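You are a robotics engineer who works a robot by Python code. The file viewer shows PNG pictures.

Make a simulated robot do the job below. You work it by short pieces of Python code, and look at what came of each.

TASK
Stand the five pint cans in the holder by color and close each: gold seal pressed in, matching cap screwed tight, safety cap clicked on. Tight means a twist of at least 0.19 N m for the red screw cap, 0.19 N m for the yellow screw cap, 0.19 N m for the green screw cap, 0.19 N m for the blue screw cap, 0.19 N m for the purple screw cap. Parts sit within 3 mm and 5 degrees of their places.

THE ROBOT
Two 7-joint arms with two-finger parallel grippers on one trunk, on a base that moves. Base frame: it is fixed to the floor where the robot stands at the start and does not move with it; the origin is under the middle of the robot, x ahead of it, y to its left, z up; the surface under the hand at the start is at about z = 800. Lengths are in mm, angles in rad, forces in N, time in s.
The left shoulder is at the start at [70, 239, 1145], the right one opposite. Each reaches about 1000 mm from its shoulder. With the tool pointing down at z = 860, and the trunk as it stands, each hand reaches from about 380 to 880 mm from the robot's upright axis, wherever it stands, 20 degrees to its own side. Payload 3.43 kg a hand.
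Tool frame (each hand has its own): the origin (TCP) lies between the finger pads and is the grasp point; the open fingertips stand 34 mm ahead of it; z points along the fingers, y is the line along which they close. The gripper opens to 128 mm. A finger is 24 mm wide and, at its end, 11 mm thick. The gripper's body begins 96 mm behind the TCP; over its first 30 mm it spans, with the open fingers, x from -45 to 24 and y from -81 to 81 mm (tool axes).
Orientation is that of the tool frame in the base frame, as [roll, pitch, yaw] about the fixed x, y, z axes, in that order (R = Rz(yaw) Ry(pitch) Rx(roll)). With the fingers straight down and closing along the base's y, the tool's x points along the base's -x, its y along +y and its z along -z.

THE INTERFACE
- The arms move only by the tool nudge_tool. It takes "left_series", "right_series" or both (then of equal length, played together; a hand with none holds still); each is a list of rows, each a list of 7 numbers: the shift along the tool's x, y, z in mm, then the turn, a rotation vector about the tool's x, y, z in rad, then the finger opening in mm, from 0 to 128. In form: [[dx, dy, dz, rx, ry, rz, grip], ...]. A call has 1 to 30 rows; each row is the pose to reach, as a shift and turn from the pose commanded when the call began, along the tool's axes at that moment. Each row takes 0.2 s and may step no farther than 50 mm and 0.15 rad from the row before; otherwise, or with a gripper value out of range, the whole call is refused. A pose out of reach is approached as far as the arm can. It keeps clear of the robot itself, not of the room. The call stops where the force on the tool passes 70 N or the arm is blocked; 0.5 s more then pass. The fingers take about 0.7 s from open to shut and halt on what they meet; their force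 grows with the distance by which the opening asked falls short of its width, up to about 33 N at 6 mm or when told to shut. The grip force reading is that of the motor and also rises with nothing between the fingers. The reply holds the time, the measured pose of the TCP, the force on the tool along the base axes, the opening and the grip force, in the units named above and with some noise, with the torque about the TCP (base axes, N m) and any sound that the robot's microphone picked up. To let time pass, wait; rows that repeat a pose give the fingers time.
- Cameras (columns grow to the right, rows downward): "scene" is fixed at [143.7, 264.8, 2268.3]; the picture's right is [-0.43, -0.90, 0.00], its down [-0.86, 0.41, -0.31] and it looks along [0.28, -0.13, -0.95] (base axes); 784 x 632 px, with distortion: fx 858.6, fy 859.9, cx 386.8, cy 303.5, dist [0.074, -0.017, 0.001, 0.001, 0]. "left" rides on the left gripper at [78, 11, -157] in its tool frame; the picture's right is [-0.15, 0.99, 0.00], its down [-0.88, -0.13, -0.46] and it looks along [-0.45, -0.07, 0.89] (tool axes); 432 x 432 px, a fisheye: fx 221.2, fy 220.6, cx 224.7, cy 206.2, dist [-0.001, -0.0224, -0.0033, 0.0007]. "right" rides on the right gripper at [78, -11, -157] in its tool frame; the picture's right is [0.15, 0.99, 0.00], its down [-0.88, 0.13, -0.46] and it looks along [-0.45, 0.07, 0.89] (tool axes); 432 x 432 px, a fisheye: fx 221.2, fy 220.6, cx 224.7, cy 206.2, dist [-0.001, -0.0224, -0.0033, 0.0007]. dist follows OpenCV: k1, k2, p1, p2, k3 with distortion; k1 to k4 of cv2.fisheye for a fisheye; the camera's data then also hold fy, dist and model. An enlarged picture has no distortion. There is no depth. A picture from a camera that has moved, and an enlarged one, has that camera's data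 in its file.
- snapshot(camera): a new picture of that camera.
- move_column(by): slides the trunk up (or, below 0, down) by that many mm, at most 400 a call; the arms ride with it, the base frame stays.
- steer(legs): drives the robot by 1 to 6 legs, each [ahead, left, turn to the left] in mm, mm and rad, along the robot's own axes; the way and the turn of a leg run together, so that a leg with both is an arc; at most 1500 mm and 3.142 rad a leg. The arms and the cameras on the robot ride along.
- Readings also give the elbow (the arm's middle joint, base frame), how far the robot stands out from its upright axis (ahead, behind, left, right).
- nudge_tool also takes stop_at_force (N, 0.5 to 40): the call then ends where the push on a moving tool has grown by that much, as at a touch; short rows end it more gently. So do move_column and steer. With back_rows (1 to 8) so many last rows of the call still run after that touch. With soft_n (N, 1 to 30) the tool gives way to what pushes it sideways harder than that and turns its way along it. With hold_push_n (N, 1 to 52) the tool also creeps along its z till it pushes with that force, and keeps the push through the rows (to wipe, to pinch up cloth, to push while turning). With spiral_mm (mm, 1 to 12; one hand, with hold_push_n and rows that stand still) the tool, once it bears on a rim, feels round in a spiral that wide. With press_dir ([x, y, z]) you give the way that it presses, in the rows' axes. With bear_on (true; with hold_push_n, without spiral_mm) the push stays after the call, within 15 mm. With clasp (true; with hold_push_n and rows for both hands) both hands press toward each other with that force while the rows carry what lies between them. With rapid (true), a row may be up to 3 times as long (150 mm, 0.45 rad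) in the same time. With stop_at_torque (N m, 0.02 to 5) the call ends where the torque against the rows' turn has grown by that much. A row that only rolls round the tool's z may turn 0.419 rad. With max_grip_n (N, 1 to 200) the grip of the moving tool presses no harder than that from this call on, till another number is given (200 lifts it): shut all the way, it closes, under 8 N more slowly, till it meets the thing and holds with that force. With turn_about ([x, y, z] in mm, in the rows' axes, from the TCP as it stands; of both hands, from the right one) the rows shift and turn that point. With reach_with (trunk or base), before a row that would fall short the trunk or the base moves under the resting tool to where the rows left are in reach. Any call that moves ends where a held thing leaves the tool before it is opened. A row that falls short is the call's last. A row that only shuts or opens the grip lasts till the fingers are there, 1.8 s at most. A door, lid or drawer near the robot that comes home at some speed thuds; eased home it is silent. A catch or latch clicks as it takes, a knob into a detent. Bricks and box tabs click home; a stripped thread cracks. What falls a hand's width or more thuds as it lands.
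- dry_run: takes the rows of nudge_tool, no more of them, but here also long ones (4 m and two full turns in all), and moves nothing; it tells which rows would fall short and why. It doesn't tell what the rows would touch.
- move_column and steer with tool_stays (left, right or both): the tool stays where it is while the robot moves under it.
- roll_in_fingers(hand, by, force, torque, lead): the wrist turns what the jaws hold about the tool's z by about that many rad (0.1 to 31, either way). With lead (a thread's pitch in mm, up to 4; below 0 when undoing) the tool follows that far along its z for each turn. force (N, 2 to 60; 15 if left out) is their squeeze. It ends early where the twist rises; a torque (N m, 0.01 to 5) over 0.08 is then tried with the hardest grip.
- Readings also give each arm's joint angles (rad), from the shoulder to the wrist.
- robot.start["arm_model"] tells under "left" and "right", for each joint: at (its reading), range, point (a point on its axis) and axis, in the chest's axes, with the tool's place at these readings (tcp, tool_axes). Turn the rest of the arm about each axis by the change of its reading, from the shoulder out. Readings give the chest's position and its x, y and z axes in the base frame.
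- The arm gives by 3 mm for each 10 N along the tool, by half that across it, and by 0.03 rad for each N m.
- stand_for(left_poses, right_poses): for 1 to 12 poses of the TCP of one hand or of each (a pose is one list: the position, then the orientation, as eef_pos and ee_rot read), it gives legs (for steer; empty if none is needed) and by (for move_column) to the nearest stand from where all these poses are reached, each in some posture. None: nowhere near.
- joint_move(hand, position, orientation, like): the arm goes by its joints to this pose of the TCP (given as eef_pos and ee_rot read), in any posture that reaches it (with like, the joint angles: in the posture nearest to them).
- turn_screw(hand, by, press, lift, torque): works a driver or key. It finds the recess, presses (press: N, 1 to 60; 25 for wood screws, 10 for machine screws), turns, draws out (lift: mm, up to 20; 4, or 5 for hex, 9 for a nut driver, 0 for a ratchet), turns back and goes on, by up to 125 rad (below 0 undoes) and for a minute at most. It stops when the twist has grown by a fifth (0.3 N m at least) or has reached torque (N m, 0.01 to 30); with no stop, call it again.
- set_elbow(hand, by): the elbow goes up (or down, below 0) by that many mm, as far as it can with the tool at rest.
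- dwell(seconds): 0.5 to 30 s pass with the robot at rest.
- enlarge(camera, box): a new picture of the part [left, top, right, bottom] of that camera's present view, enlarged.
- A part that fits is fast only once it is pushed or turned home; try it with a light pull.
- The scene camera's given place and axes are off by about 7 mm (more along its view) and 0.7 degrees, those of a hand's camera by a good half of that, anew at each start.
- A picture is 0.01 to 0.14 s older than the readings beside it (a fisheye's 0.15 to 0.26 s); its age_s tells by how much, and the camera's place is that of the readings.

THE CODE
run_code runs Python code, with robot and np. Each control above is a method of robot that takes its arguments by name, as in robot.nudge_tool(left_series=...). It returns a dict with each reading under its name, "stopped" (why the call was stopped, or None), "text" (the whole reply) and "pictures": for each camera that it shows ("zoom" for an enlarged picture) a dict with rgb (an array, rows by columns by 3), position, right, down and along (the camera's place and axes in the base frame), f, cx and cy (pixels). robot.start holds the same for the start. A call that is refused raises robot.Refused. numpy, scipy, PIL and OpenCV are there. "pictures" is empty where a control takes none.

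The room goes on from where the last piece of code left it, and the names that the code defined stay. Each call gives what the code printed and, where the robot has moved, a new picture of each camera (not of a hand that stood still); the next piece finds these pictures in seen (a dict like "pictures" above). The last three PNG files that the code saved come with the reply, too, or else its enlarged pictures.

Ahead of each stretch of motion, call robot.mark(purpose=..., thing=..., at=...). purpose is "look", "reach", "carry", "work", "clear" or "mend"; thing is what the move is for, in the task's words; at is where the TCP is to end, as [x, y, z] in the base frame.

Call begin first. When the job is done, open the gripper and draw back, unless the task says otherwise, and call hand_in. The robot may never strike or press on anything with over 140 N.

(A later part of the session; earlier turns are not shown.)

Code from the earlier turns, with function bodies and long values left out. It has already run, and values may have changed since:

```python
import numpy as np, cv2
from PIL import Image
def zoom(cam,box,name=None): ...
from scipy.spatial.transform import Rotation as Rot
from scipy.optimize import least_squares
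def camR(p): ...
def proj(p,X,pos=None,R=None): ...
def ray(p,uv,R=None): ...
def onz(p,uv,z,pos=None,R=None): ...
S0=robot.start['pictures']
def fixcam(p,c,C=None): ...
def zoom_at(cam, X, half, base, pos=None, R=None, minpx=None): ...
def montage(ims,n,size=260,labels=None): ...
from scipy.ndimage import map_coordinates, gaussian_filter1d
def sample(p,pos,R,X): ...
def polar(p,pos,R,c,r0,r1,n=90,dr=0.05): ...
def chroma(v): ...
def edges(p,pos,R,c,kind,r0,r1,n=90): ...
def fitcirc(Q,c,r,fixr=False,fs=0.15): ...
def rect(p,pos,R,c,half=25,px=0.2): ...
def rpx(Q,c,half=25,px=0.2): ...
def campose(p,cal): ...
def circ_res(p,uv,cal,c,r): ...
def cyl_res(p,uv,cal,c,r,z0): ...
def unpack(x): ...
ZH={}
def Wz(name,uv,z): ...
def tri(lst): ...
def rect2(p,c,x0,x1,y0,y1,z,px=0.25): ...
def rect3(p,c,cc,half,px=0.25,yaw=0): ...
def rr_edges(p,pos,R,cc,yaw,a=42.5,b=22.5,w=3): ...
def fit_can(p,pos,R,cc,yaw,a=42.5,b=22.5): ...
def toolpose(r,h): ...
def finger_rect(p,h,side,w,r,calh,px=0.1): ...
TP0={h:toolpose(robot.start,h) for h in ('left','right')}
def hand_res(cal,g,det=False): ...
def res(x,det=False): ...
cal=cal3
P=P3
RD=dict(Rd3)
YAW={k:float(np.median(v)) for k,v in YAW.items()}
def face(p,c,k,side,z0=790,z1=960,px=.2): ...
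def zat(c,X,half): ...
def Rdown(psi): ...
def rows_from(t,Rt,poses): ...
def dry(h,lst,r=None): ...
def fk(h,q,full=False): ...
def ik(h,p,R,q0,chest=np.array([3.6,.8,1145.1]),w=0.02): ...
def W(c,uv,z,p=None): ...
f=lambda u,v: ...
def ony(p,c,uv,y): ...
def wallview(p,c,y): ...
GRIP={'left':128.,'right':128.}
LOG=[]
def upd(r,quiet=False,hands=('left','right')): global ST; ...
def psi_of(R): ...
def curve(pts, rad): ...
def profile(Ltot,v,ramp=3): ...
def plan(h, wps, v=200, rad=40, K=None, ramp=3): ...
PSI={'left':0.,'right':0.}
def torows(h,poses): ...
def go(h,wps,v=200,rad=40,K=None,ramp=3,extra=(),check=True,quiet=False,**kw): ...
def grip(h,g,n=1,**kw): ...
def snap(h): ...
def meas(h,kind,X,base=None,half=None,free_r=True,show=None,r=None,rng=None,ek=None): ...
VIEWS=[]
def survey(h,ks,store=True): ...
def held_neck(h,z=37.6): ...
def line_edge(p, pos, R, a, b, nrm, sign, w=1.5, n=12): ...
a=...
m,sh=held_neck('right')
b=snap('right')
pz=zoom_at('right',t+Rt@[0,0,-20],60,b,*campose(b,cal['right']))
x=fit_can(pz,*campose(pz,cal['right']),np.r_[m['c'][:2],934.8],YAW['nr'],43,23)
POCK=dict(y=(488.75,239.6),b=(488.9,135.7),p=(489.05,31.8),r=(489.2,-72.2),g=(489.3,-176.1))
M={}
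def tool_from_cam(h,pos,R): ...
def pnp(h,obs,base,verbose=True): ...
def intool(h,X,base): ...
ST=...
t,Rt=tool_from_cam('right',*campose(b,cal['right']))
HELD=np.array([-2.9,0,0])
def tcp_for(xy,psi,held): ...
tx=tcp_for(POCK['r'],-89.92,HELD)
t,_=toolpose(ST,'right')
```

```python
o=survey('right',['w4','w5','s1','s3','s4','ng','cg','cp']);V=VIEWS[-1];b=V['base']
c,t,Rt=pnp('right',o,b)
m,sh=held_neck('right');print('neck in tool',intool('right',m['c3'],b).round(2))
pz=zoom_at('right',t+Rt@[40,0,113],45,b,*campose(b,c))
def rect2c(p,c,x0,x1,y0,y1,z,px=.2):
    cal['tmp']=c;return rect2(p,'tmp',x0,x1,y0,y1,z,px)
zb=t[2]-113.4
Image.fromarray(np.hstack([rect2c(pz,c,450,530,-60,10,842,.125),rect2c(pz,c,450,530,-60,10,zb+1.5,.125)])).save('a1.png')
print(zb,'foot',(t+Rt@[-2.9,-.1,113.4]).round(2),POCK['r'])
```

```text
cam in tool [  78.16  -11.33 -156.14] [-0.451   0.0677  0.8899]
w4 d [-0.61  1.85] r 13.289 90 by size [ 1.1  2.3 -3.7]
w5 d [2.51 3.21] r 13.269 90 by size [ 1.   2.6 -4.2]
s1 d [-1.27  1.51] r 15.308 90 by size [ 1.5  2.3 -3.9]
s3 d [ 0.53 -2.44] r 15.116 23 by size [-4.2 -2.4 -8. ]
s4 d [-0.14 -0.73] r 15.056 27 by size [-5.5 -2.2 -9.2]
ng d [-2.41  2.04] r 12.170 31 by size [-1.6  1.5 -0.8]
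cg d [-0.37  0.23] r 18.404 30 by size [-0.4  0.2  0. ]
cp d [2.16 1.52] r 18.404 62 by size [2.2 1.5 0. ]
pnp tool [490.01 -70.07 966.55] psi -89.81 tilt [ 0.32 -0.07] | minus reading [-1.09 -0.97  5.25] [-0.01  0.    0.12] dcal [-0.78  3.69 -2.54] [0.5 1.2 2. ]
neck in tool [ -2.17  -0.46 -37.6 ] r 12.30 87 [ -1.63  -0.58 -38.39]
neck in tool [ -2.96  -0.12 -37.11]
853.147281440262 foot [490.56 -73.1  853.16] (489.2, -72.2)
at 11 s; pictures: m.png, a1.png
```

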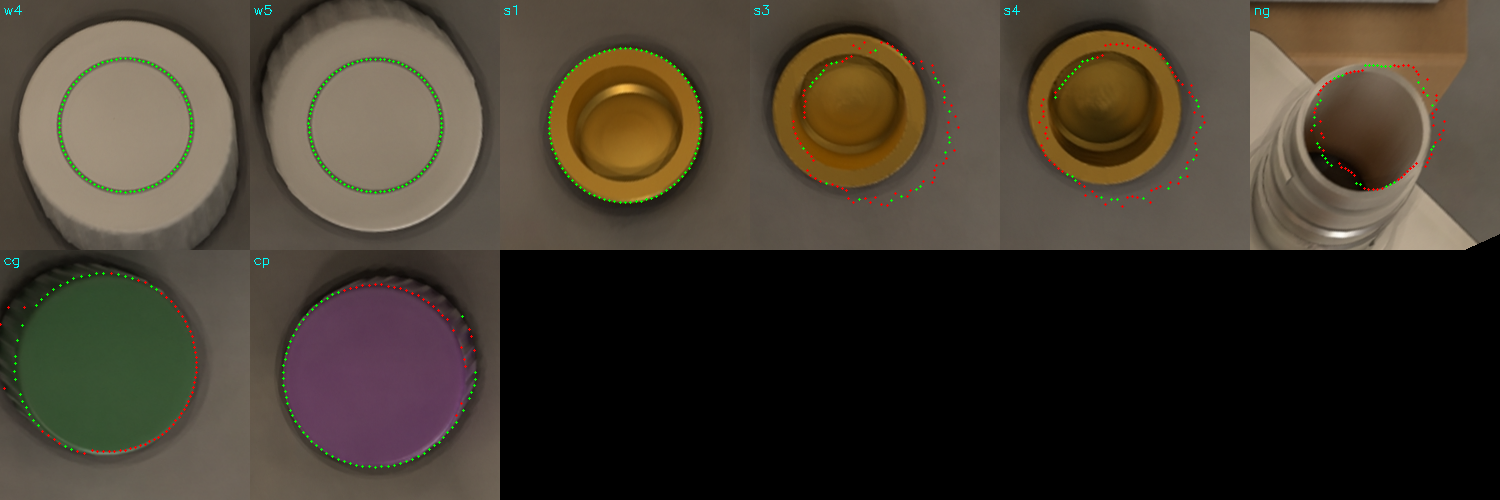

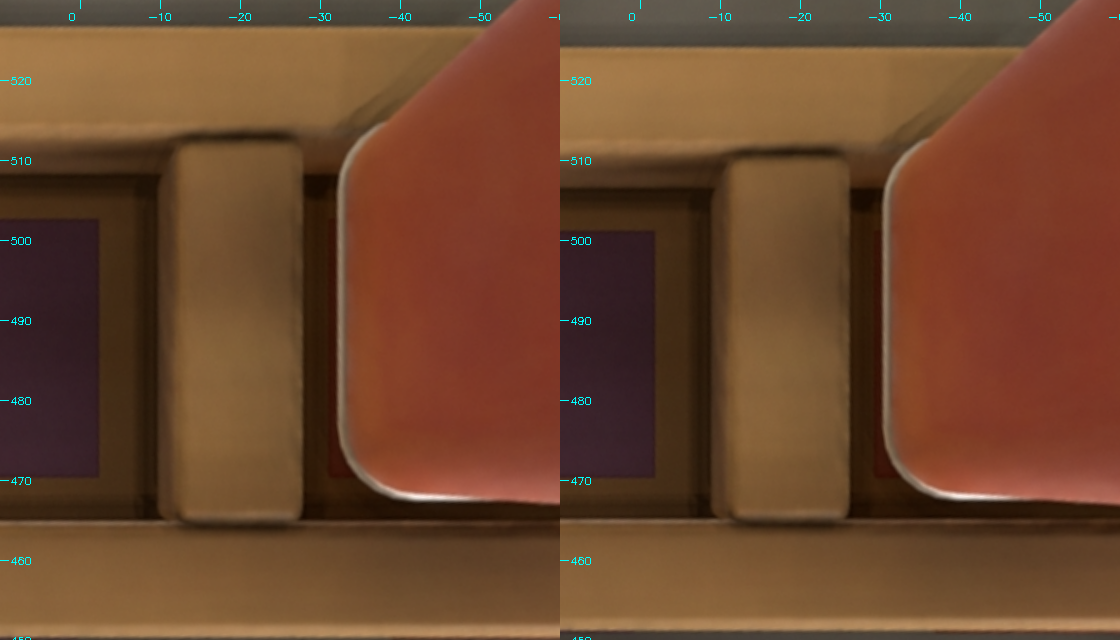

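```python
print(b['age_s'],[V['base']['age_s'] for V in VIEWS]);VIEWS.pop()
r=upd(robot.dwell(seconds=0.5),hands=('right',))
o=survey('right',['w4','w5','s1','s3','s4','ng','cg','cp']);V=VIEWS[-1];b=V['base'];print(b['age_s'])
c,t,Rt=pnp('right',o,b)
print('foot',(t+Rt@[-2.9,-.1,113.4]).round(2),POCK['r'])
```

```text
0.248 [0.253, 0.26, 0.248]
R [491.  -69.1 961.1] psi -89.93 tilt [ 0.32 -0.06] w 45.6 g 32.9 F [-0.6, 0.0, -2.5] T [0.0, 0.0, 0.01]
  t 11.3 stopped: None | 
cam in tool [  78.06  -11.33 -156.24] [-0.4509  0.0682  0.8899]
w4 d [1.4  2.55] r 13.486 90 by size [1.1 2.5 0.7]
w5 d [1.12 2.15] r 13.470 90 by size [1.2 2.2 0.4]
s1 d [1.8  2.77] r 15.538 90 by size [1.3 2.6 0.8]
s3 d [1.09 2.22] r 15.534 90 by size [1.5 2.2 0.7]
s4 d [1.18 2.11] r 15.526 90 by size [1.5 2.2 0.5]
ng d [1.7  1.64] r 12.294 90 by size [0.6 2.3 0.9]
cg d [1.27 2.28] r 18.404 50 by size [1.3 2.3 0. ]
cp d [0.97 2.32] r 18.404 66 by size [1.  2.3 0. ]
0.227
pnp tool [489.9  -69.87 962.06] psi -89.92 tilt [ 0.31 -0.12] | minus reading [-1.1  -0.77  0.96] [-0.06  0.01  0.02] dcal [-0.58  1.26  1.22] [1.4 2.8 0.4]
foot [490.42 -73.   848.68] (489.2, -72.2)
at 11 s; pictures: scene, m.png
```

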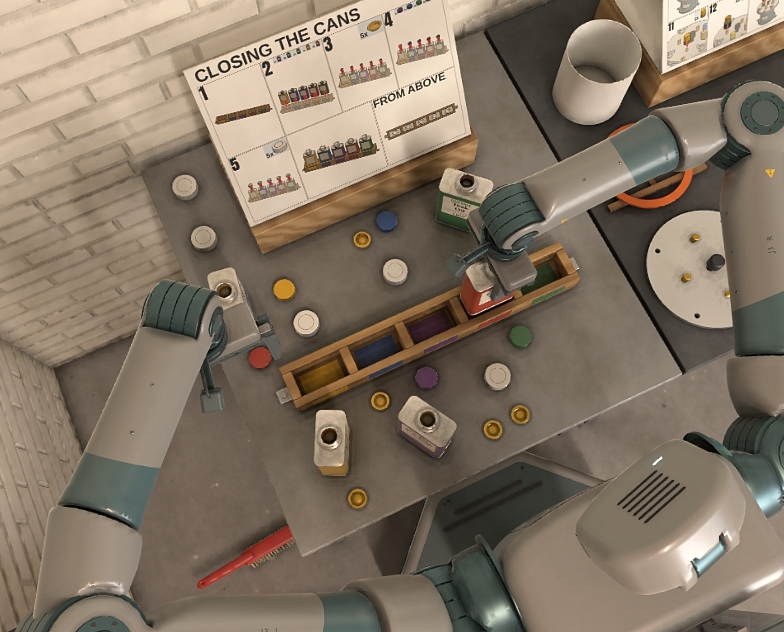

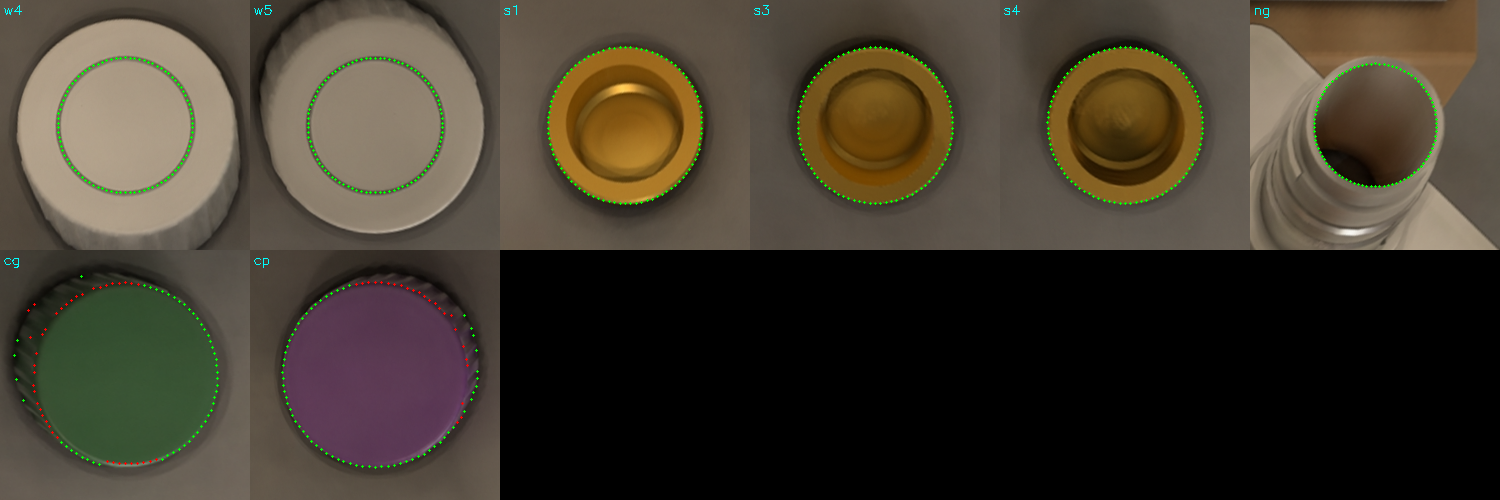

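```python
OFF={'right':(toolpose(ST,'right')[0]-t),'left':np.zeros(3)}   # reading minus map
def fine(h,target,psi,n,tnow=None,Rnow=None,g=None,lat_rows=1,hold=0,ease=False,**kw):
    # from the present (map) pose to target: sideways and level in the first rows, down over all n rows
    if tnow is None:
        tnow,Rnow=toolpose(ST,h);tnow=tnow-OFF[h]
    target=np.array(target,float);rv=Rot.from_matrix(Rnow.T@Rdown(np.radians(psi))).as_rotvec();rows=[]
    g0=GRIP[h];g=g0 if g is None else g
    for i in range(1,n+1):
        a=min(1,i/lat_rows);u=i/n
        if ease: u=np.sin(u*np.pi/2)
        d=(target-tnow)*np.array([a,a,u]);rows.append([float(x) for x in np.r_[Rnow.T@d,rv*a,g0+(g-g0)*a]])
    rows+=[rows[-1]]*hold
    r=robot.nudge_tool(**{h+'_series':rows},**kw);GRIP[h]=g;PSI[h]=np.radians(psi)
    upd(r,False,(h,));print('  map',(toolpose(ST,h)[0]-OFF[h]).round(2));return r
r=fine('right',(489.2,-69.3,950),-89.8,6,t,Rt,stop_at_force=4)
```

```text
R [488.4 -68.9 950.8] psi -89.87 tilt [-0.15  0.34] w 45.6 g 32.8 F [-0.1, 0.9, -4.3] T [0.16, 0.0, 0.01]
  t 13.0 stopped: None | right joints allow a turn about the tool's z of: [2.967, -2.967]
  map [487.3  -69.67 951.76]
at 13 s; pictures: scene, right
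```

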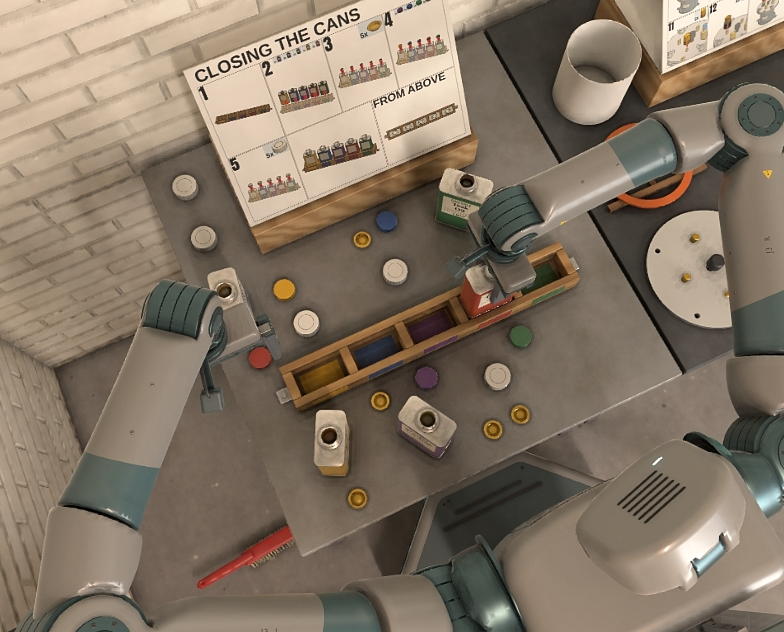

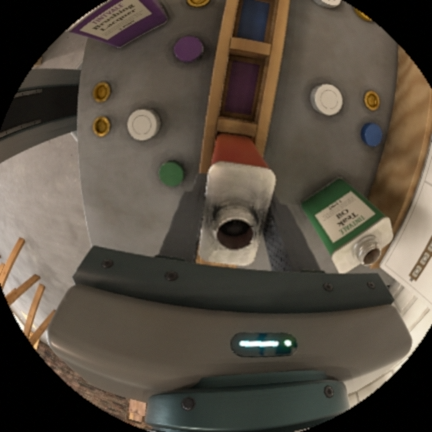

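```python
o=survey('right',['w4','w5','s1','s3','s4','ng']);V=VIEWS[-1];b=V['base']
c,t,Rt=pnp('right',o,b)
print('foot',(t+Rt@[-2.9,-.1,113.4]).round(2),POCK['r'])
pz=zoom_at('right',t+Rt@[40,0,113],45,b,*campose(b,c))
Image.fromarray(rect2c(pz,c,450,530,-60,10,842,.125)).save('a1.png')
```

```text
cam in tool [  78.56   -9.83 -156.01] [-0.4522  0.0651  0.8896]
w4 d [0.22 2.43] r 13.474 90 by size [0.  2.4 0.4]
w5 d [0.38 2.72] r 13.441 90 by size [ 0.3  2.7 -0.3]
s1 d [0.25 2.47] r 15.493 90 by size [ 0.4  2.5 -0.1]
s3 d [0.47 2.83] r 15.528 90 by size [0.8 2.8 0.5]
s4 d [0.48 2.81] r 15.510 90 by size [0.6 2.8 0.2]
ng d [-0.62  2.28] r 12.192 90 by size [-0.1  2.  -0.4]
pnp tool [489.03 -69.44 952.54] psi -89.88 tilt [-0.19  0.12] | minus reading [ 0.63 -0.54  1.74] [-0.22  0.04 -0.  ] dcal [-0.22  1.52  0.45] [3.2 0.7 1.2]
foot [488.56 -72.09 839.13] (489.2, -72.2)
at 13 s; pictures: m.png, a1.png
```

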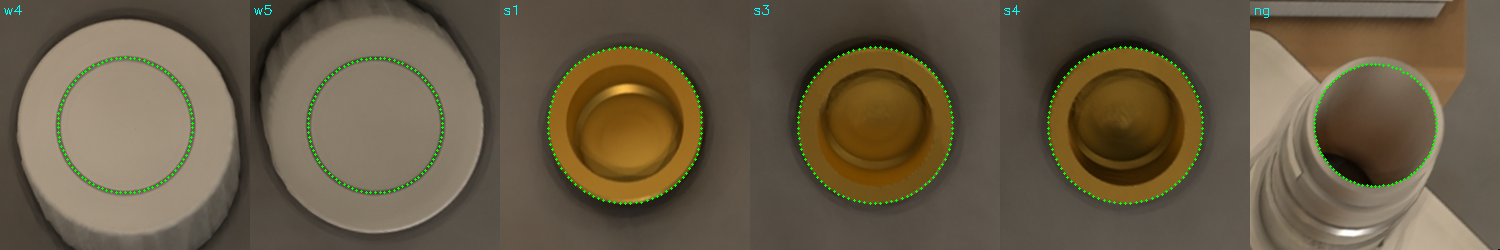

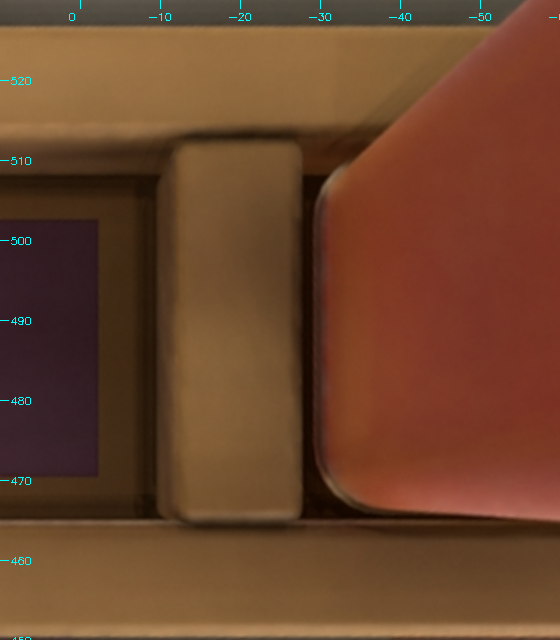

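```python
OFF['right']=np.array([0,0,-1.0])
r=fine('right',(489.2,-69.3,920.5),-89.88,8,np.r_[t[:2],951.5],Rt,ease=True,stop_at_force=5)
```

```text
R [489.4 -68.9 924.9] psi -89.87 tilt [0.21 0.06] w 45.6 g 32.2 F [0.4, 1.9, -3.1] T [0.11, -0.04, -0.01]
  t 15.1 stopped: stopped in row 8 (right hand): the force on the tool changed by as much as was asked; the commanded pose now lies on the row's line, as far along as the tool got | right joints allow a turn about the tool's z of: [2.967, -2.967] stopped in row 8 (right hand): the force on the tool changed by as much as was asked; the commanded pose now lies on the row's line, as far along as the tool got
  map [489.4 -68.9 925.9]
at 15 s; pictures: scene, right
```

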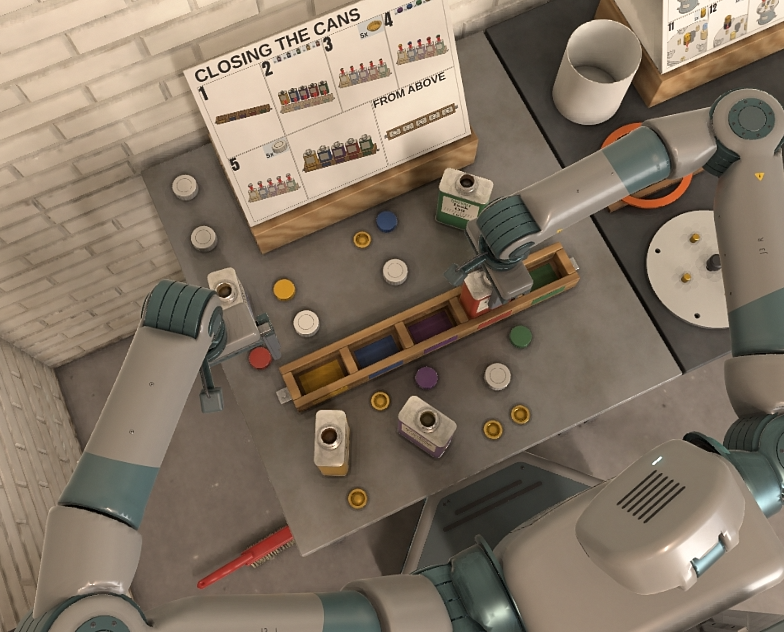

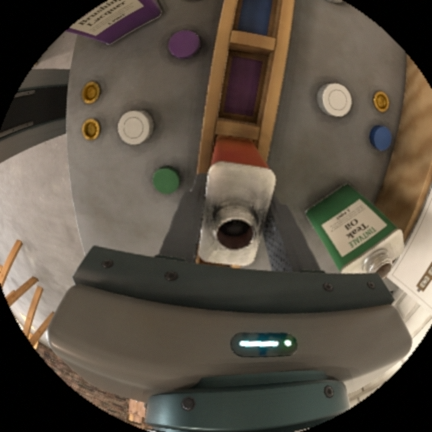

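```python
EST={h:toolpose(ST,h) for h in ('left','right')}
def fix(h,ks,quiet=True):
    base=snap(h);sh=[];out={}
    for k in ks:
        try: out[k]=meas(h,k[0],P[k],base)
        except Exception as e: print(k,'fail')
    good={k:m for k,m in out.items() if m['n']>=65}
    print('fix with',{k:m['n'] for k,m in out.items()})
    c,t,Rt=pnp(h,good,base)
    VIEWS.append(dict(h=h,pose=toolpose(ST,h),base=base,obs=good,c=c,P={k:P[k].copy() for k in good}))
    print('   est was off by',(EST[h][0]-t).round(2),np.degrees(Rot.from_matrix(EST[h][1]@Rt.T).as_rotvec()).round(2))
    EST[h]=(t,Rt);return c,base
def plan(h,wps,v=200,rad=40,K=None,ramp=3):
    K=K or v*.2/0.135
    t,R=EST[h];p0=psi_of(R)
    p0+=2*np.pi*np.round((PSI[h]-p0)/(2*np.pi))
    pts=[np.r_[t,p0*K,GRIP[h]]]
    for w in wps:
        w=list(w)+[None]*(5-len(w))
        ps=pts[-1][3] if w[3] is None else np.radians(w[3])*K
        pts.append(np.r_[w[:3],ps,pts[-1][4] if w[4] is None else w[4]])
    D=curve(pts,rad);s=np.r_[0,np.cumsum(np.linalg.norm(np.diff(D[:,:4],axis=0),axis=1)+1e-9)]
    ss=profile(s[-1],v,ramp);Q=np.stack([np.interp(ss,s,D[:,i]) for i in range(5)],1)
    tilt0=Rot.from_matrix(R@Rdown(p0).T).as_rotvec()
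    poses=[(q[:3],Rot.from_rotvec(tilt0*(1-u/s[-1])).as_matrix()@Rdown(q[3]/K),float(np.clip(q[4],0,128))) for q,u in zip(Q,ss)]
    return poses,Q[-1,3]/K
def torows(h,poses):
    t,R=EST[h];rows=[];prev=np.zeros(3)
    for p,Rp,g in poses:
        rv=Rot.from_matrix(R.T@Rp).as_rotvec();n=np.linalg.norm(rv)
        if n>1e-6:
            alt=rv*(1-2*np.pi/n)
            if np.linalg.norm(alt-prev)<np.linalg.norm(rv-prev): rv=alt
        prev=rv
        rows.append([float(x) for x in np.r_[R.T@(p-t),rv,g]])
    return rows
def play(h,poses,check=True,**kw):
    assert len(poses)<=30,len(poses)
    rows=torows(h,poses)
    if check:
        d=robot.dry_run(**{h+'_series':rows})['text']
        if 'every row is in reach' not in d: print('DRY:',d);raise RuntimeError('not in reach')
    r=robot.nudge_tool(**{h+'_series':rows},**kw);upd(r,False,(h,))
    GRIP[h]=poses[-1][2]
    if r['stopped'] or 'hold_push_n' in kw or 'soft_n' in kw: EST[h]=toolpose(ST,h)
    else: EST[h]=(poses[-1][0],poses[-1][1])
    return r
def go(h,wps,v=200,rad=40,K=None,ramp=3,pre=(),extra=(),**kw):
    g0=GRIP[h]
    if pre: GRIP[h]=pre[-1]
    poses,pe=plan(h,wps,v,rad,K,ramp);GRIP[h]=g0
    poses=[(EST[h][0],EST[h][1],g) for g in pre]+poses
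    for g in extra: poses.append((poses[-1][0],poses[-1][1],poses[-1][2] if g is None else g))
    r=play(h,poses,**kw);PSI[h]=pe;return r
def fine(h,target,psi,n,g=None,lat_rows=1,hold=0,ease=False,**kw):
    tnow,Rnow=EST[h]
    target=np.array(target,float);rv=Rot.from_matrix(Rnow.T@Rdown(np.radians(psi))).as_rotvec();poses=[]
    g0=GRIP[h];g=g0 if g is None else g
    for i in range(1,n+1):
        a=min(1,i/lat_rows);u=i/n
        if ease: u=np.sin(u*np.pi/2)
        poses.append((tnow+(target-tnow)*np.array([a,a,u]),Rnow@Rot.from_rotvec(rv*a).as_matrix(),g0+(g-g0)*a))
    poses+=[poses[-1]]*hold
    r=play(h,poses,check=False,**kw);PSI[h]=np.radians(psi);return r
c,b=fix('right',['w4','w5','s1','s3','s4'])
t=EST['right'][0]
robot.mark(purpose='clear',thing='red can',at=[t[0],t[1],1000])
r=grip('right',66)
gx,gy=P['ng'][:2];ps=np.degrees(YAW['ng'])-180
robot.mark(purpose='reach',thing='green can',at=[gx,gy,915])
r=go('right',[(t[0],t[1],1022,-89.9,66),(gx,gy,1022,ps,76),(gx,gy,915,ps,72)],v=200,rad=40)
r=grip('right',0)
```

```text
fix with {'w4': 90, 'w5': 90, 's1': 89, 's3': 90, 's4': 90}
pnp tool [488.83 -69.4  924.8 ] psi -89.90 tilt [0.27 0.07] | minus reading [-0.57 -0.5  -0.1 ] [ 0.01 -0.07 -0.03] dcal [-0.55  1.06  1.25] [ 2.   0.3 -2.4]
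   est was off by [0.57 0.5  0.1 ] [-0.01  0.07  0.03]
R [488.  -69.9 924.5] psi -89.87 tilt [0.21 0.06] w 66.0 g 0.2 F [0.2, -0.6, 0.2] T [0.06, 0.02, 0.03]
  t 15.9 stopped: None | right joints allow a turn about the tool's z of: [2.967, -2.967]
R [ 661.3 -105.4  965.1] psi -133.53 tilt [-1.76  3.02] w 77.9 g 0.0 F [0.3, -2.1, 5.9] T [0.13, 0.19, 0.05]
  t 19.7 stopped: stopped in row 14 (right hand): the force on the tool passed its limit at 75 N (the readings are from after the stop); the commanded pose is now the measured one | right joints allow a turn about the tool's z of: [2.793, -3.142] stops so far: 1, the hardest at 75 N stopped in row 14 (right hand): the force on the tool passed its limit at 75 N (the readings are from after the stop); the commanded pose is now the measured one
R [ 660.9 -104.   975. ] psi -133.65 tilt [-1.44  3.11] w 0.1 g 25.8 F [-0.3, 0.0, 17.1] T [0.26, 0.1, -0.02]
  t 20.5 stopped: None | right joints allow a turn about the tool's z of: [2.793, -3.142] stops so far: 1, the hardest at 75 N
at 21 s; hardest force stop 75 N; pictures: scene, right, 170_zoom.png, 171_zoom.png, 172_zoom.png
```

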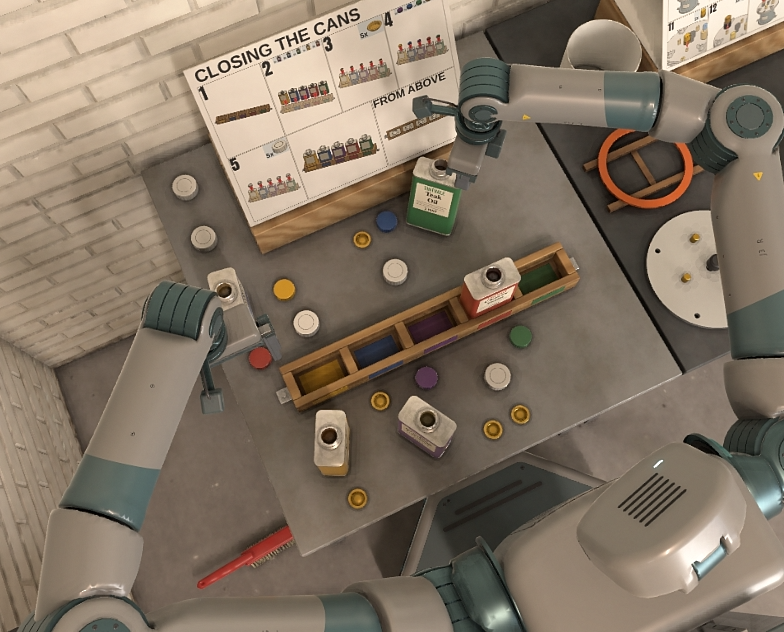

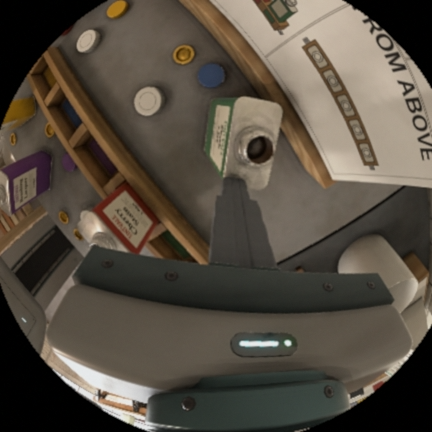

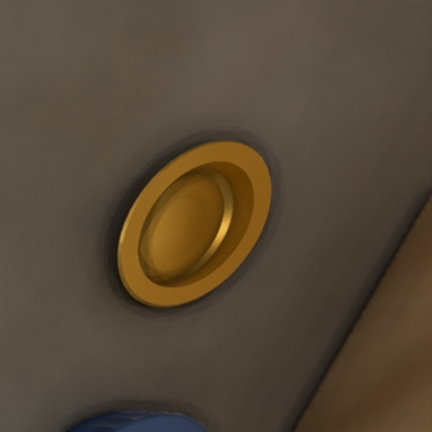

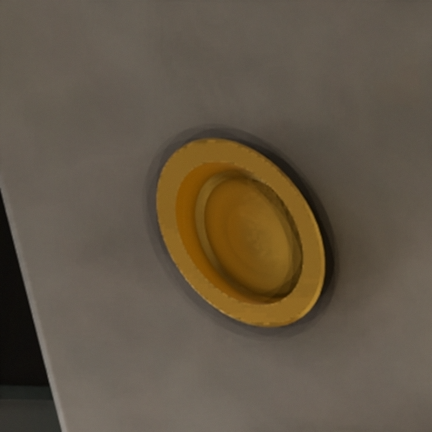

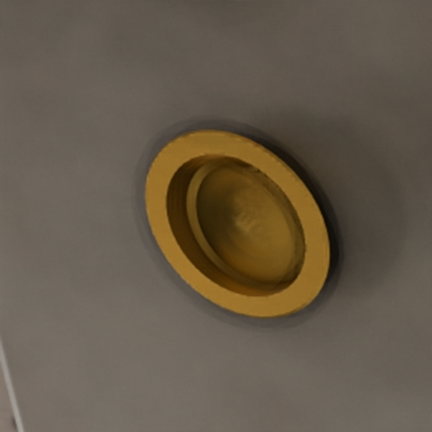

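```python
za=zoom('scene',[385,125,505,245],'a1.png')
zb=zoom('right',[180,75,320,215],'a2.png')
zc=zoom('left',[30,205,110,285],'a3.png')
print(LOG[-2]['text']);print(LOG[-1]['right_joint angles'],LOG[-1]['right_elbow'])
```

```text
time_s: 19.7
left_eef_pos: [483.3, 360.6, 1121.9]
left_ee_rot: [-3.138, -0.001, 3.14]
left_contact_force: [0.8, 0.7, 0.4]
left_ft_torque: [-0.02, 0.01, 0.0]
left_width: 127.9
left_grip_force: 0.0
left_joint angles: [-0.367, 2.302, 0.534, 1.986, 2.215, -1.358, 0.677]
left_elbow: [200.8, 551.0, 1413.6]
right_eef_pos: [661.3, -105.4, 965.1]
right_ee_rot: [-3.083, -0.017, 0.811]
right_contact_force: [0.3, -2.1, 5.9]
right_ft_torque: [0.13, 0.19, 0.05]
right_width: 77.9
right_grip_force: 0.0
right_joint angles: [1.724, 0.443, -1.66, 1.492, -1.379, 1.525, 0.229]
right_elbow: [468.6, -394.7, 1202.6]
right joints allow a turn about the tool's z of: [2.793, -3.142]
trunk travel left (down, up): [-626.0, 314.0]
robot x, y, heading: [0.1, 5.2, 0.001]
stands out: [733.0, 299.0, 637.0, 468.0]
chest position: [3.6, 1.6, 1144.6]
chest axes: [[1.0, 0.0002, -0.0035], [-0.0002, 1.0, -0.0007], [0.0035, 0.0007, 1.0]]
stops so far: 1, the hardest at 75 N
stopped in row 14 (right hand): the force on the tool passed its limit at 75 N (the readings are from after the stop); the commanded pose is now the measured one
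[1.735, 0.442, -1.655, 1.489, -1.375, 1.532, 0.23] [467.3, -394.8, 1204.5]
at 21 s; pictures: a1.png, a2.png, a3.png
```

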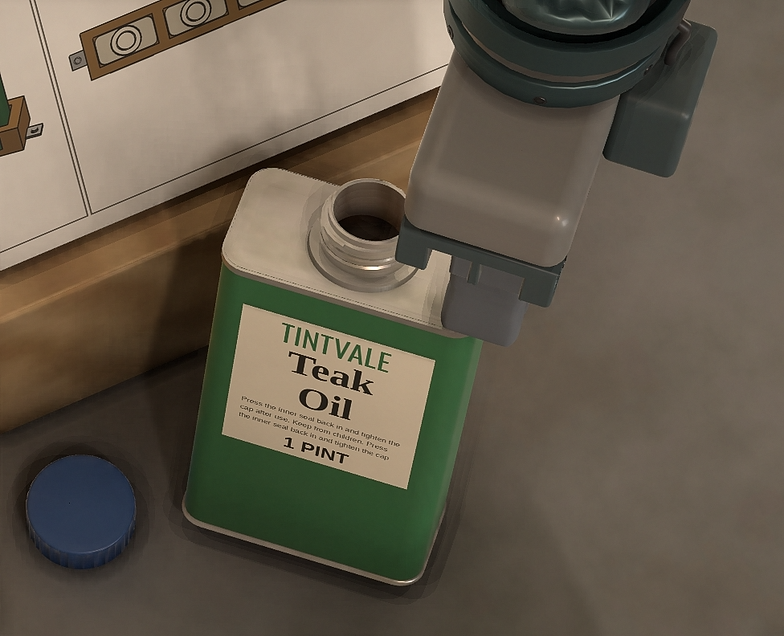

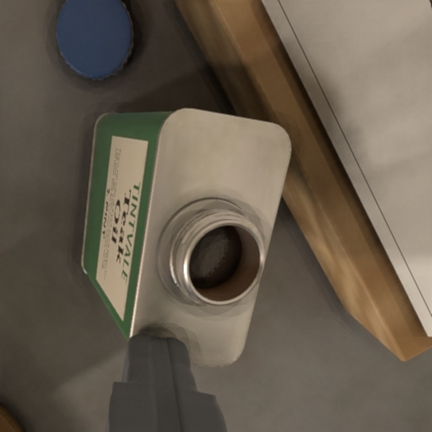

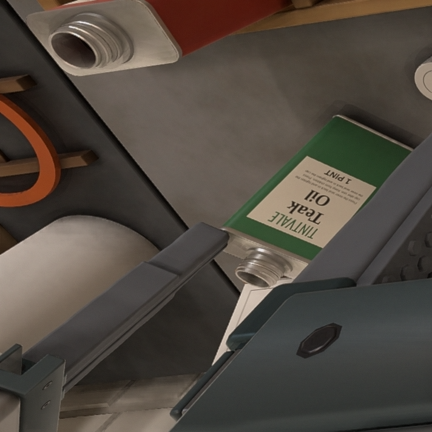

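```python
c,b=fix('right',['w3','w4','s1','cy','cb'])
cal['tmp']=c
print(tri([(za,'scene',(371,211)),(zb,'tmp',(225,263)),(zc,'left',(258,274))]))
def canlines():
    th=np.linspace(0,2*np.pi,60);L=[np.c_[12.22*np.cos(th),12.22*np.sin(th),np.full(60,150.6)]]
    def rr(z):
        o=[]
        for sx,sy,a0 in ((1,1,0),(-1,1,90),(-1,-1,180),(1,-1,270)):
            for a in np.radians(np.linspace(a0,a0+90,8)): o.append([sx*35+8*np.cos(a),sy*15+8*np.sin(a),z])
        return np.array(o+[o[0]])
    return L+[rr(132.8),rr(1)]
def draw_can(p,cl,t,R):
    im=p['rgb'].copy()
    for Ln in canlines():
        cv2.polylines(im,[np.round(proj(p,Ln@R.T+t,*campose(p,cl))).astype(np.int32)],False,(255,255,0),1)
    return im
# rough points: neck centre, top corners, bottom corners (can frame: x long axis towards +x+y, y = the robot side)
d=8*(1-np.sqrt(.5))
pts=[(za,'scene',(371,211),(0,0,150.6)),(zb,'tmp',(225,263),(0,0,150.6)),(zc,'left',(258,274),(0,0,150.6)),
 (za,'scene',(258,172),(43-d,-23+d,132.8)),(za,'scene',(224,260),(43-d,23-d,132.8)),(za,'scene',(184,515),(43-d,23-d,1)),(za,'scene',(417,582),(-43+d,23-d,1)),
 (zb,'tmp',(284,129),(43-d,-23+d,132.8)),(zb,'tmp',(172,113),(43-d,23-d,132.8)),(zb,'tmp',(234,362),(-43+d,-23+d,132.8)),(zb,'tmp',(97,117),(43-d,23-d,1))]
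def f(x):
    R=Rot.from_rotvec(x[3:]).as_matrix();return np.concatenate([proj(p,R@np.array(X)+x[:3],*campose(p,cal[cn]))[0]-uv for p,cn,uv,X in pts])
s=least_squares(f,np.r_[670,-70,802,0,0,.9]);tc=s.x[:3];Rc=Rot.from_rotvec(s.x[3:]).as_matrix()
print(s.fun.round(0),tc.round(1),'axis',Rc[:,2].round(3),'lean',np.degrees(np.arccos(Rc[2,2])),'long',Rc[:,0].round(3),'yaw',np.degrees(np.arctan2(Rc[1,0],Rc[0,0])))
print('top centre',(tc+Rc@[0,0,132.8]).round(1))
for sx in (1,-1):
  for sy in (1,-1): print(sx,sy,(tc+Rc@[43*sx,23*sy,0]).round(1),(tc+Rc@[43*sx,23*sy,132.8]).round(1))
t,Rt=EST['right'];print('tips in can frame',[(Rc.T@(t+Rt@[a,bb,34]-tc)).round(1) for a in (12,-12) for bb in (-11,11)])
Image.fromarray(draw_can(za,cal['scene'],tc,Rc)).save('a1.png');Image.fromarray(draw_can(zb,c,tc,Rc)).save('a2.png');Image.fromarray(draw_can(zc,cal['left'],tc,Rc)).save('a3.png')
```

```text
fix with {'w3': 90, 'w4': 90, 's1': 88, 'cy': 37, 'cb': 61}
pnp tool [ 659.55 -105.01  974.45] psi -133.60 tilt [-1.39  3.11] | minus reading [-1.35 -1.01 -0.55] [ 0.01 -0.04  0.04] dcal [-0.45  1.67  1.78] [2.1 0.7 0.4]
   est was off by [ 1.75 -0.39 -9.35] [-0.1   0.37  0.07]
(array([701.7, -84.7, 946.6]), [np.float64(1.88), np.float64(1.05), np.float64(1.03)])
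[-1.  2.  0. -0. -5.  6.  0. -1. -1.  3.  1.  3. -2.  2.  5.  3. -3. -0.
  3. -1.  3. -1.] [671.2 -56.6 806.8] axis [ 0.197 -0.177  0.964] lean 15.368317532676592 long [ 0.674  0.739 -0.002] yaw 47.61358201171357
top centre [697.4 -80.1 934.8]
1 1 [683.8  -9.9 812.8] [710.  -33.4 940.8]
1 -1 [716.6 -39.8 800.6] [742.7 -63.3 928.7]
-1 1 [625.8 -73.4 813. ] [652.  -96.9 941. ]
-1 -1 [ 658.6 -103.3  800.8] [ 684.8 -126.8  928.9]
tips in can frame [array([-30.9,  24.6, 132.8]), array([-31.3,   3.1, 137.4]), array([-54.9,  24.9, 132. ]), array([-55.3,   3.4, 136.7])]
at 21 s; pictures: a1.png, a2.png, a3.png
```

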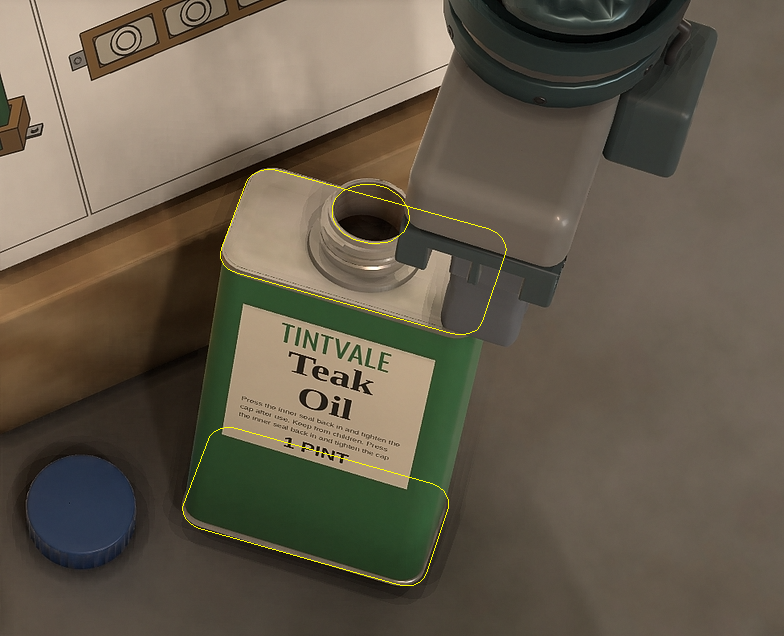

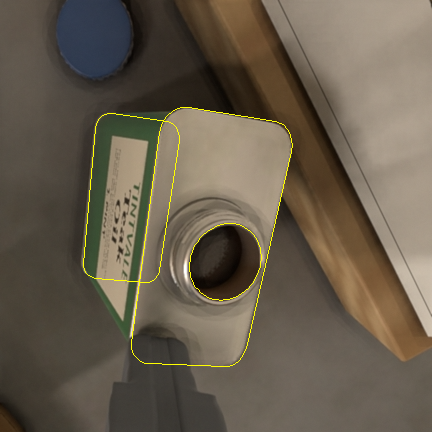

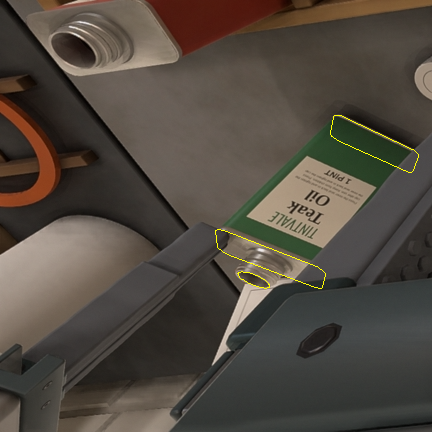

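```python
sv=(EST['right'],GRIP['right'],PSI['right'])
V=VIEWS[-2];EST['right']=tool_from_cam('right',*campose(V['base'],V['c']));GRIP['right']=66;PSI['right']=np.radians(-89.88)
t=EST['right'][0]
poses,pe=plan('right',[(t[0],t[1],1022,-89.9,66),(gx,gy,1022,ps,76),(gx,gy,915,ps,72)],200,40)
for p_,row in zip(poses,torows('right',poses)): print(p_[0].round(1),round(np.degrees(psi_of(p_[1])),1),np.round(row,2))
EST['right'],GRIP['right'],PSI['right']=sv
print(gx,gy,ps,P['ng'])
for l in LOG[-5:]: print(l['time_s'],l['right_eef_pos'],l['right_joint angles'],l['right_elbow'])
```

```text
[488.8 -69.4 934.8] -89.9 [ 1.000e-02  5.000e-02 -1.004e+01  0.000e+00 -0.000e+00  0.000e+00
  6.600e+01]
[488.8 -69.4 962.3] -89.9 [ 5.000e-02  1.800e-01 -3.746e+01  0.000e+00 -0.000e+00  0.000e+00
  6.600e+01]
[490.3 -69.8 999.5] -90.3 [-2.600e-01  1.820e+00 -7.467e+01  0.000e+00 -0.000e+00  1.000e-02
  6.609e+01]
[ 507.4  -73.8 1021.5] -94.8 [-4.350e+00  1.898e+01 -9.660e+01  0.000e+00 -0.000e+00  9.000e-02
  6.711e+01]
[ 530.1  -79.3 1022. ] -100.8 [ -9.83  41.68 -97.     0.    -0.     0.19  68.46]
[ 552.8  -84.7 1022. ] -106.8 [-15.31  64.4  -96.9    0.    -0.     0.29  69.82]
[ 575.5  -90.2 1022. ] -112.7 [-20.79  87.11 -96.8    0.    -0.     0.4   71.17]
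[ 598.2  -95.6 1022. ] -118.7 [-26.27 109.82 -96.7    0.    -0.     0.5   72.53]
[ 620.9 -101.  1022. ] -124.7 [-31.75 132.53 -96.59   0.    -0.     0.61  73.88]
[ 643.5 -106.4 1019.3] -130.7 [-37.19 155.07 -93.84   0.    -0.     0.71  75.13]
[ 656.2 -109.5  989.9] -134.0 [-40.28 167.6  -64.36   0.    -0.     0.77  74.78]
[ 656.4 -109.5  952.5] -134.1 [-40.39 167.69 -26.91   0.    -0.     0.77  73.4 ]
[ 656.4 -109.5  925. ] -134.1 [-40.43 167.56   0.52   0.    -0.     0.77  72.38]
[ 656.4 -109.5  915. ] -134.1 [-40.44 167.51  10.56   0.    -0.     0.77  72.  ]
656.4359643100732 -109.52568077689106 -134.072010602429 [ 656.43596431 -109.52568078  952.60595449]
13.0 [488.4, -68.9, 950.8] [1.728, 0.48, -1.639, 2.08, -1.447, 1.501, 0.021] [465.0, -408.7, 1205.8]
15.1 [489.4, -68.9, 924.9] [1.686, 0.476, -1.663, 2.093, -1.51, 1.482, 0.037] [460.8, -408.3, 1188.8]
15.9 [488.0, -69.9, 924.5] [1.686, 0.476, -1.663, 2.094, -1.508, 1.484, 0.037] [460.8, -408.3, 1188.8]
19.7 [661.3, -105.4, 965.1] [1.724, 0.443, -1.66, 1.492, -1.379, 1.525, 0.229] [468.6, -394.7, 1202.6]
20.5 [660.9, -104.0, 975.0] [1.735, 0.442, -1.655, 1.489, -1.375, 1.532, 0.23] [467.3, -394.8, 1204.5]
at 21 s; pictures: none, as the robot has not moved
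```

```python
t,Rt=EST['right'];lean=np.arccos(Rc[2,2]);ax=np.cross(Rc[:,2],[0,0,1]);ax/=np.linalg.norm(ax)
piv=tc+Rc@[0,-23,0];e0=tc+Rc@[-37,23,132.8];poses=[]
n=10
for i in range(1,n+1):
    u=(1-np.cos(np.pi*i/n))/2
    e=piv+Rot.from_rotvec(ax*lean*u).apply(e0-piv)
    poses.append((t+(e-e0)+[0,0,min(1,i/3)*3.0+2.0*u],Rt,0.))
print([p[0].round(1) for p in poses])
Rup=Rot.from_rotvec(ax*lean).as_matrix();cu=piv+Rup@(tc-piv);print('upright centre',cu.round(1))
robot.mark(purpose='mend',thing='green can',at=[float(v) for v in poses[-1][0]])
r=play('right',poses+[poses[-1]])
za=zoom('scene',[385,125,505,245],'a1.png')
```

```text
[array([ 658.9, -104.4,  975.4]), array([ 656.9, -102.6,  976.4]), array([653.8, -99.8, 977.1]), array([649.9, -96.4, 976.7]), array([645.7, -92.5, 975.9]), array([641.4, -88.7, 975. ]), array([637.6, -85.3, 973.9]), array([634.7, -82.7, 972.9]), array([632.8, -81. , 972.2]), array([632.1, -80.4, 971.9])]
upright centre [670.6 -56.  800.7]
R [635.  -82.2 968.3] psi -133.65 tilt [-1.39  2.75] w 0.1 g 25.9 F [-1.1, 2.0, 12.9] T [0.01, -0.04, -0.06]
  t 22.8 stopped: None | right joints allow a turn about the tool's z of: [2.967, -3.316] stops so far: 1, the hardest at 75 N
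at 23 s; pictures: scene, right, a1.png
```

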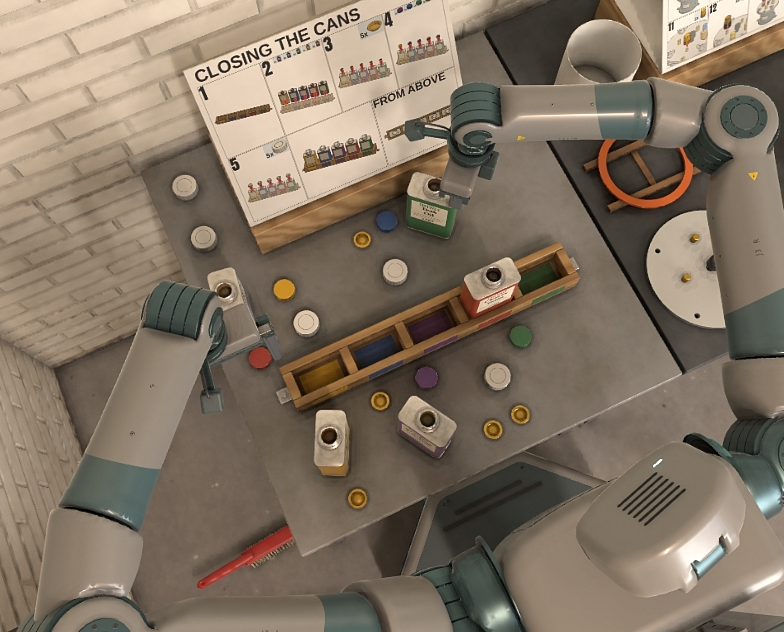

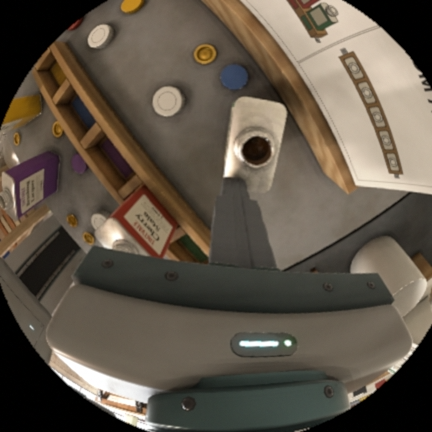

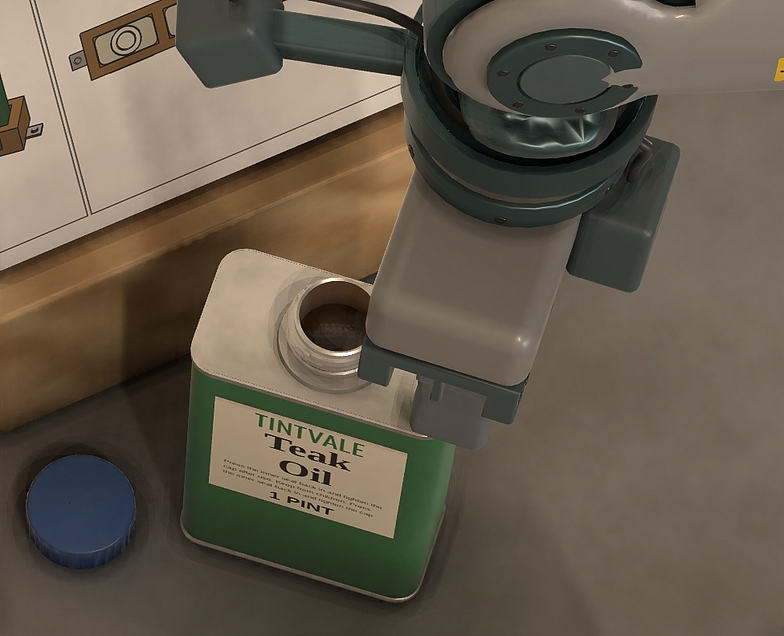

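```python
c,b=fix('right',['w3','w4','s1'])
def measc(h,c,kind,X,base,**kw):
    old=cal[h];cal[h]=c
    try: return meas(h,kind,X,base,**kw)
    finally: cal[h]=old
def find_neck(h,c,X,b,show=None):
    m=measc(h,c,'n',X,b,rng=(5,19));m=measc(h,c,'n',m['c'],b,show=show);return m
sh=[];m=find_neck('right',c,np.r_[cu[:2],952.6],b,sh);print(m['c'].round(2),m['r'],m['n'],m['c3'].round(2))
pz=zoom_at('right',np.r_[m['c'][:2],934.8],60,b,*campose(b,c));x=fit_can(pz,*campose(pz,c),np.r_[m['c'][:2],934.8],np.radians(47.6),43,23);print(x.round(2),np.degrees(x[2]))
assert m['n']>70 and np.linalg.norm(m['c3']-m['c'])<2.5
P['ng']=m['c'].copy();YAW['ng']=x[2]
t,Rt=EST['right'];EST['right']=(np.r_[t[:2],963.],Rt)
gx,gy=P['ng'][:2];ps=np.degrees(YAW['ng'])-180
robot.mark(purpose='mend',thing='green can',at=[gx,gy,998])
r=go('right',[(t[0],t[1],985,None,0),(t[0],t[1],1000,None,20),(gx,gy,1000,ps,78)],v=80,rad=10,extra=(None,None,None))
```

```text
fix with {'w3': 90, 'w4': 90, 's1': 89}
pnp tool [634.59 -82.48 969.58] psi -133.61 tilt [-1.26  2.68] | minus reading [-0.41 -0.28  1.28] [-0.06 -0.13  0.04] dcal [1.29 2.95 0.71] [0.6 0.1 0.7]
   est was off by [-2.46  2.09  2.35] [0.43 0.14 0.01]
[672.97 -59.01 952.6 ] 12.232979341301165 90 [672.97 -58.98 952.72]
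[672.73 -58.36   0.82  43.03  22.93] 46.75686437942101
R [ 672.6  -57.2 1001. ] psi -133.13 tilt [-0.35  0.01] w 77.7 g 0.0 F [-0.3, 0.1, -0.4] T [0.01, 0.02, -0.02]
  t 25.1 stopped: None | right joints allow a turn about the tool's z of: [2.793, -3.142] stops so far: 1, the hardest at 75 N
at 25 s; pictures: scene, right, 195_zoom.png, 196_zoom.png, 197_zoom.png
```

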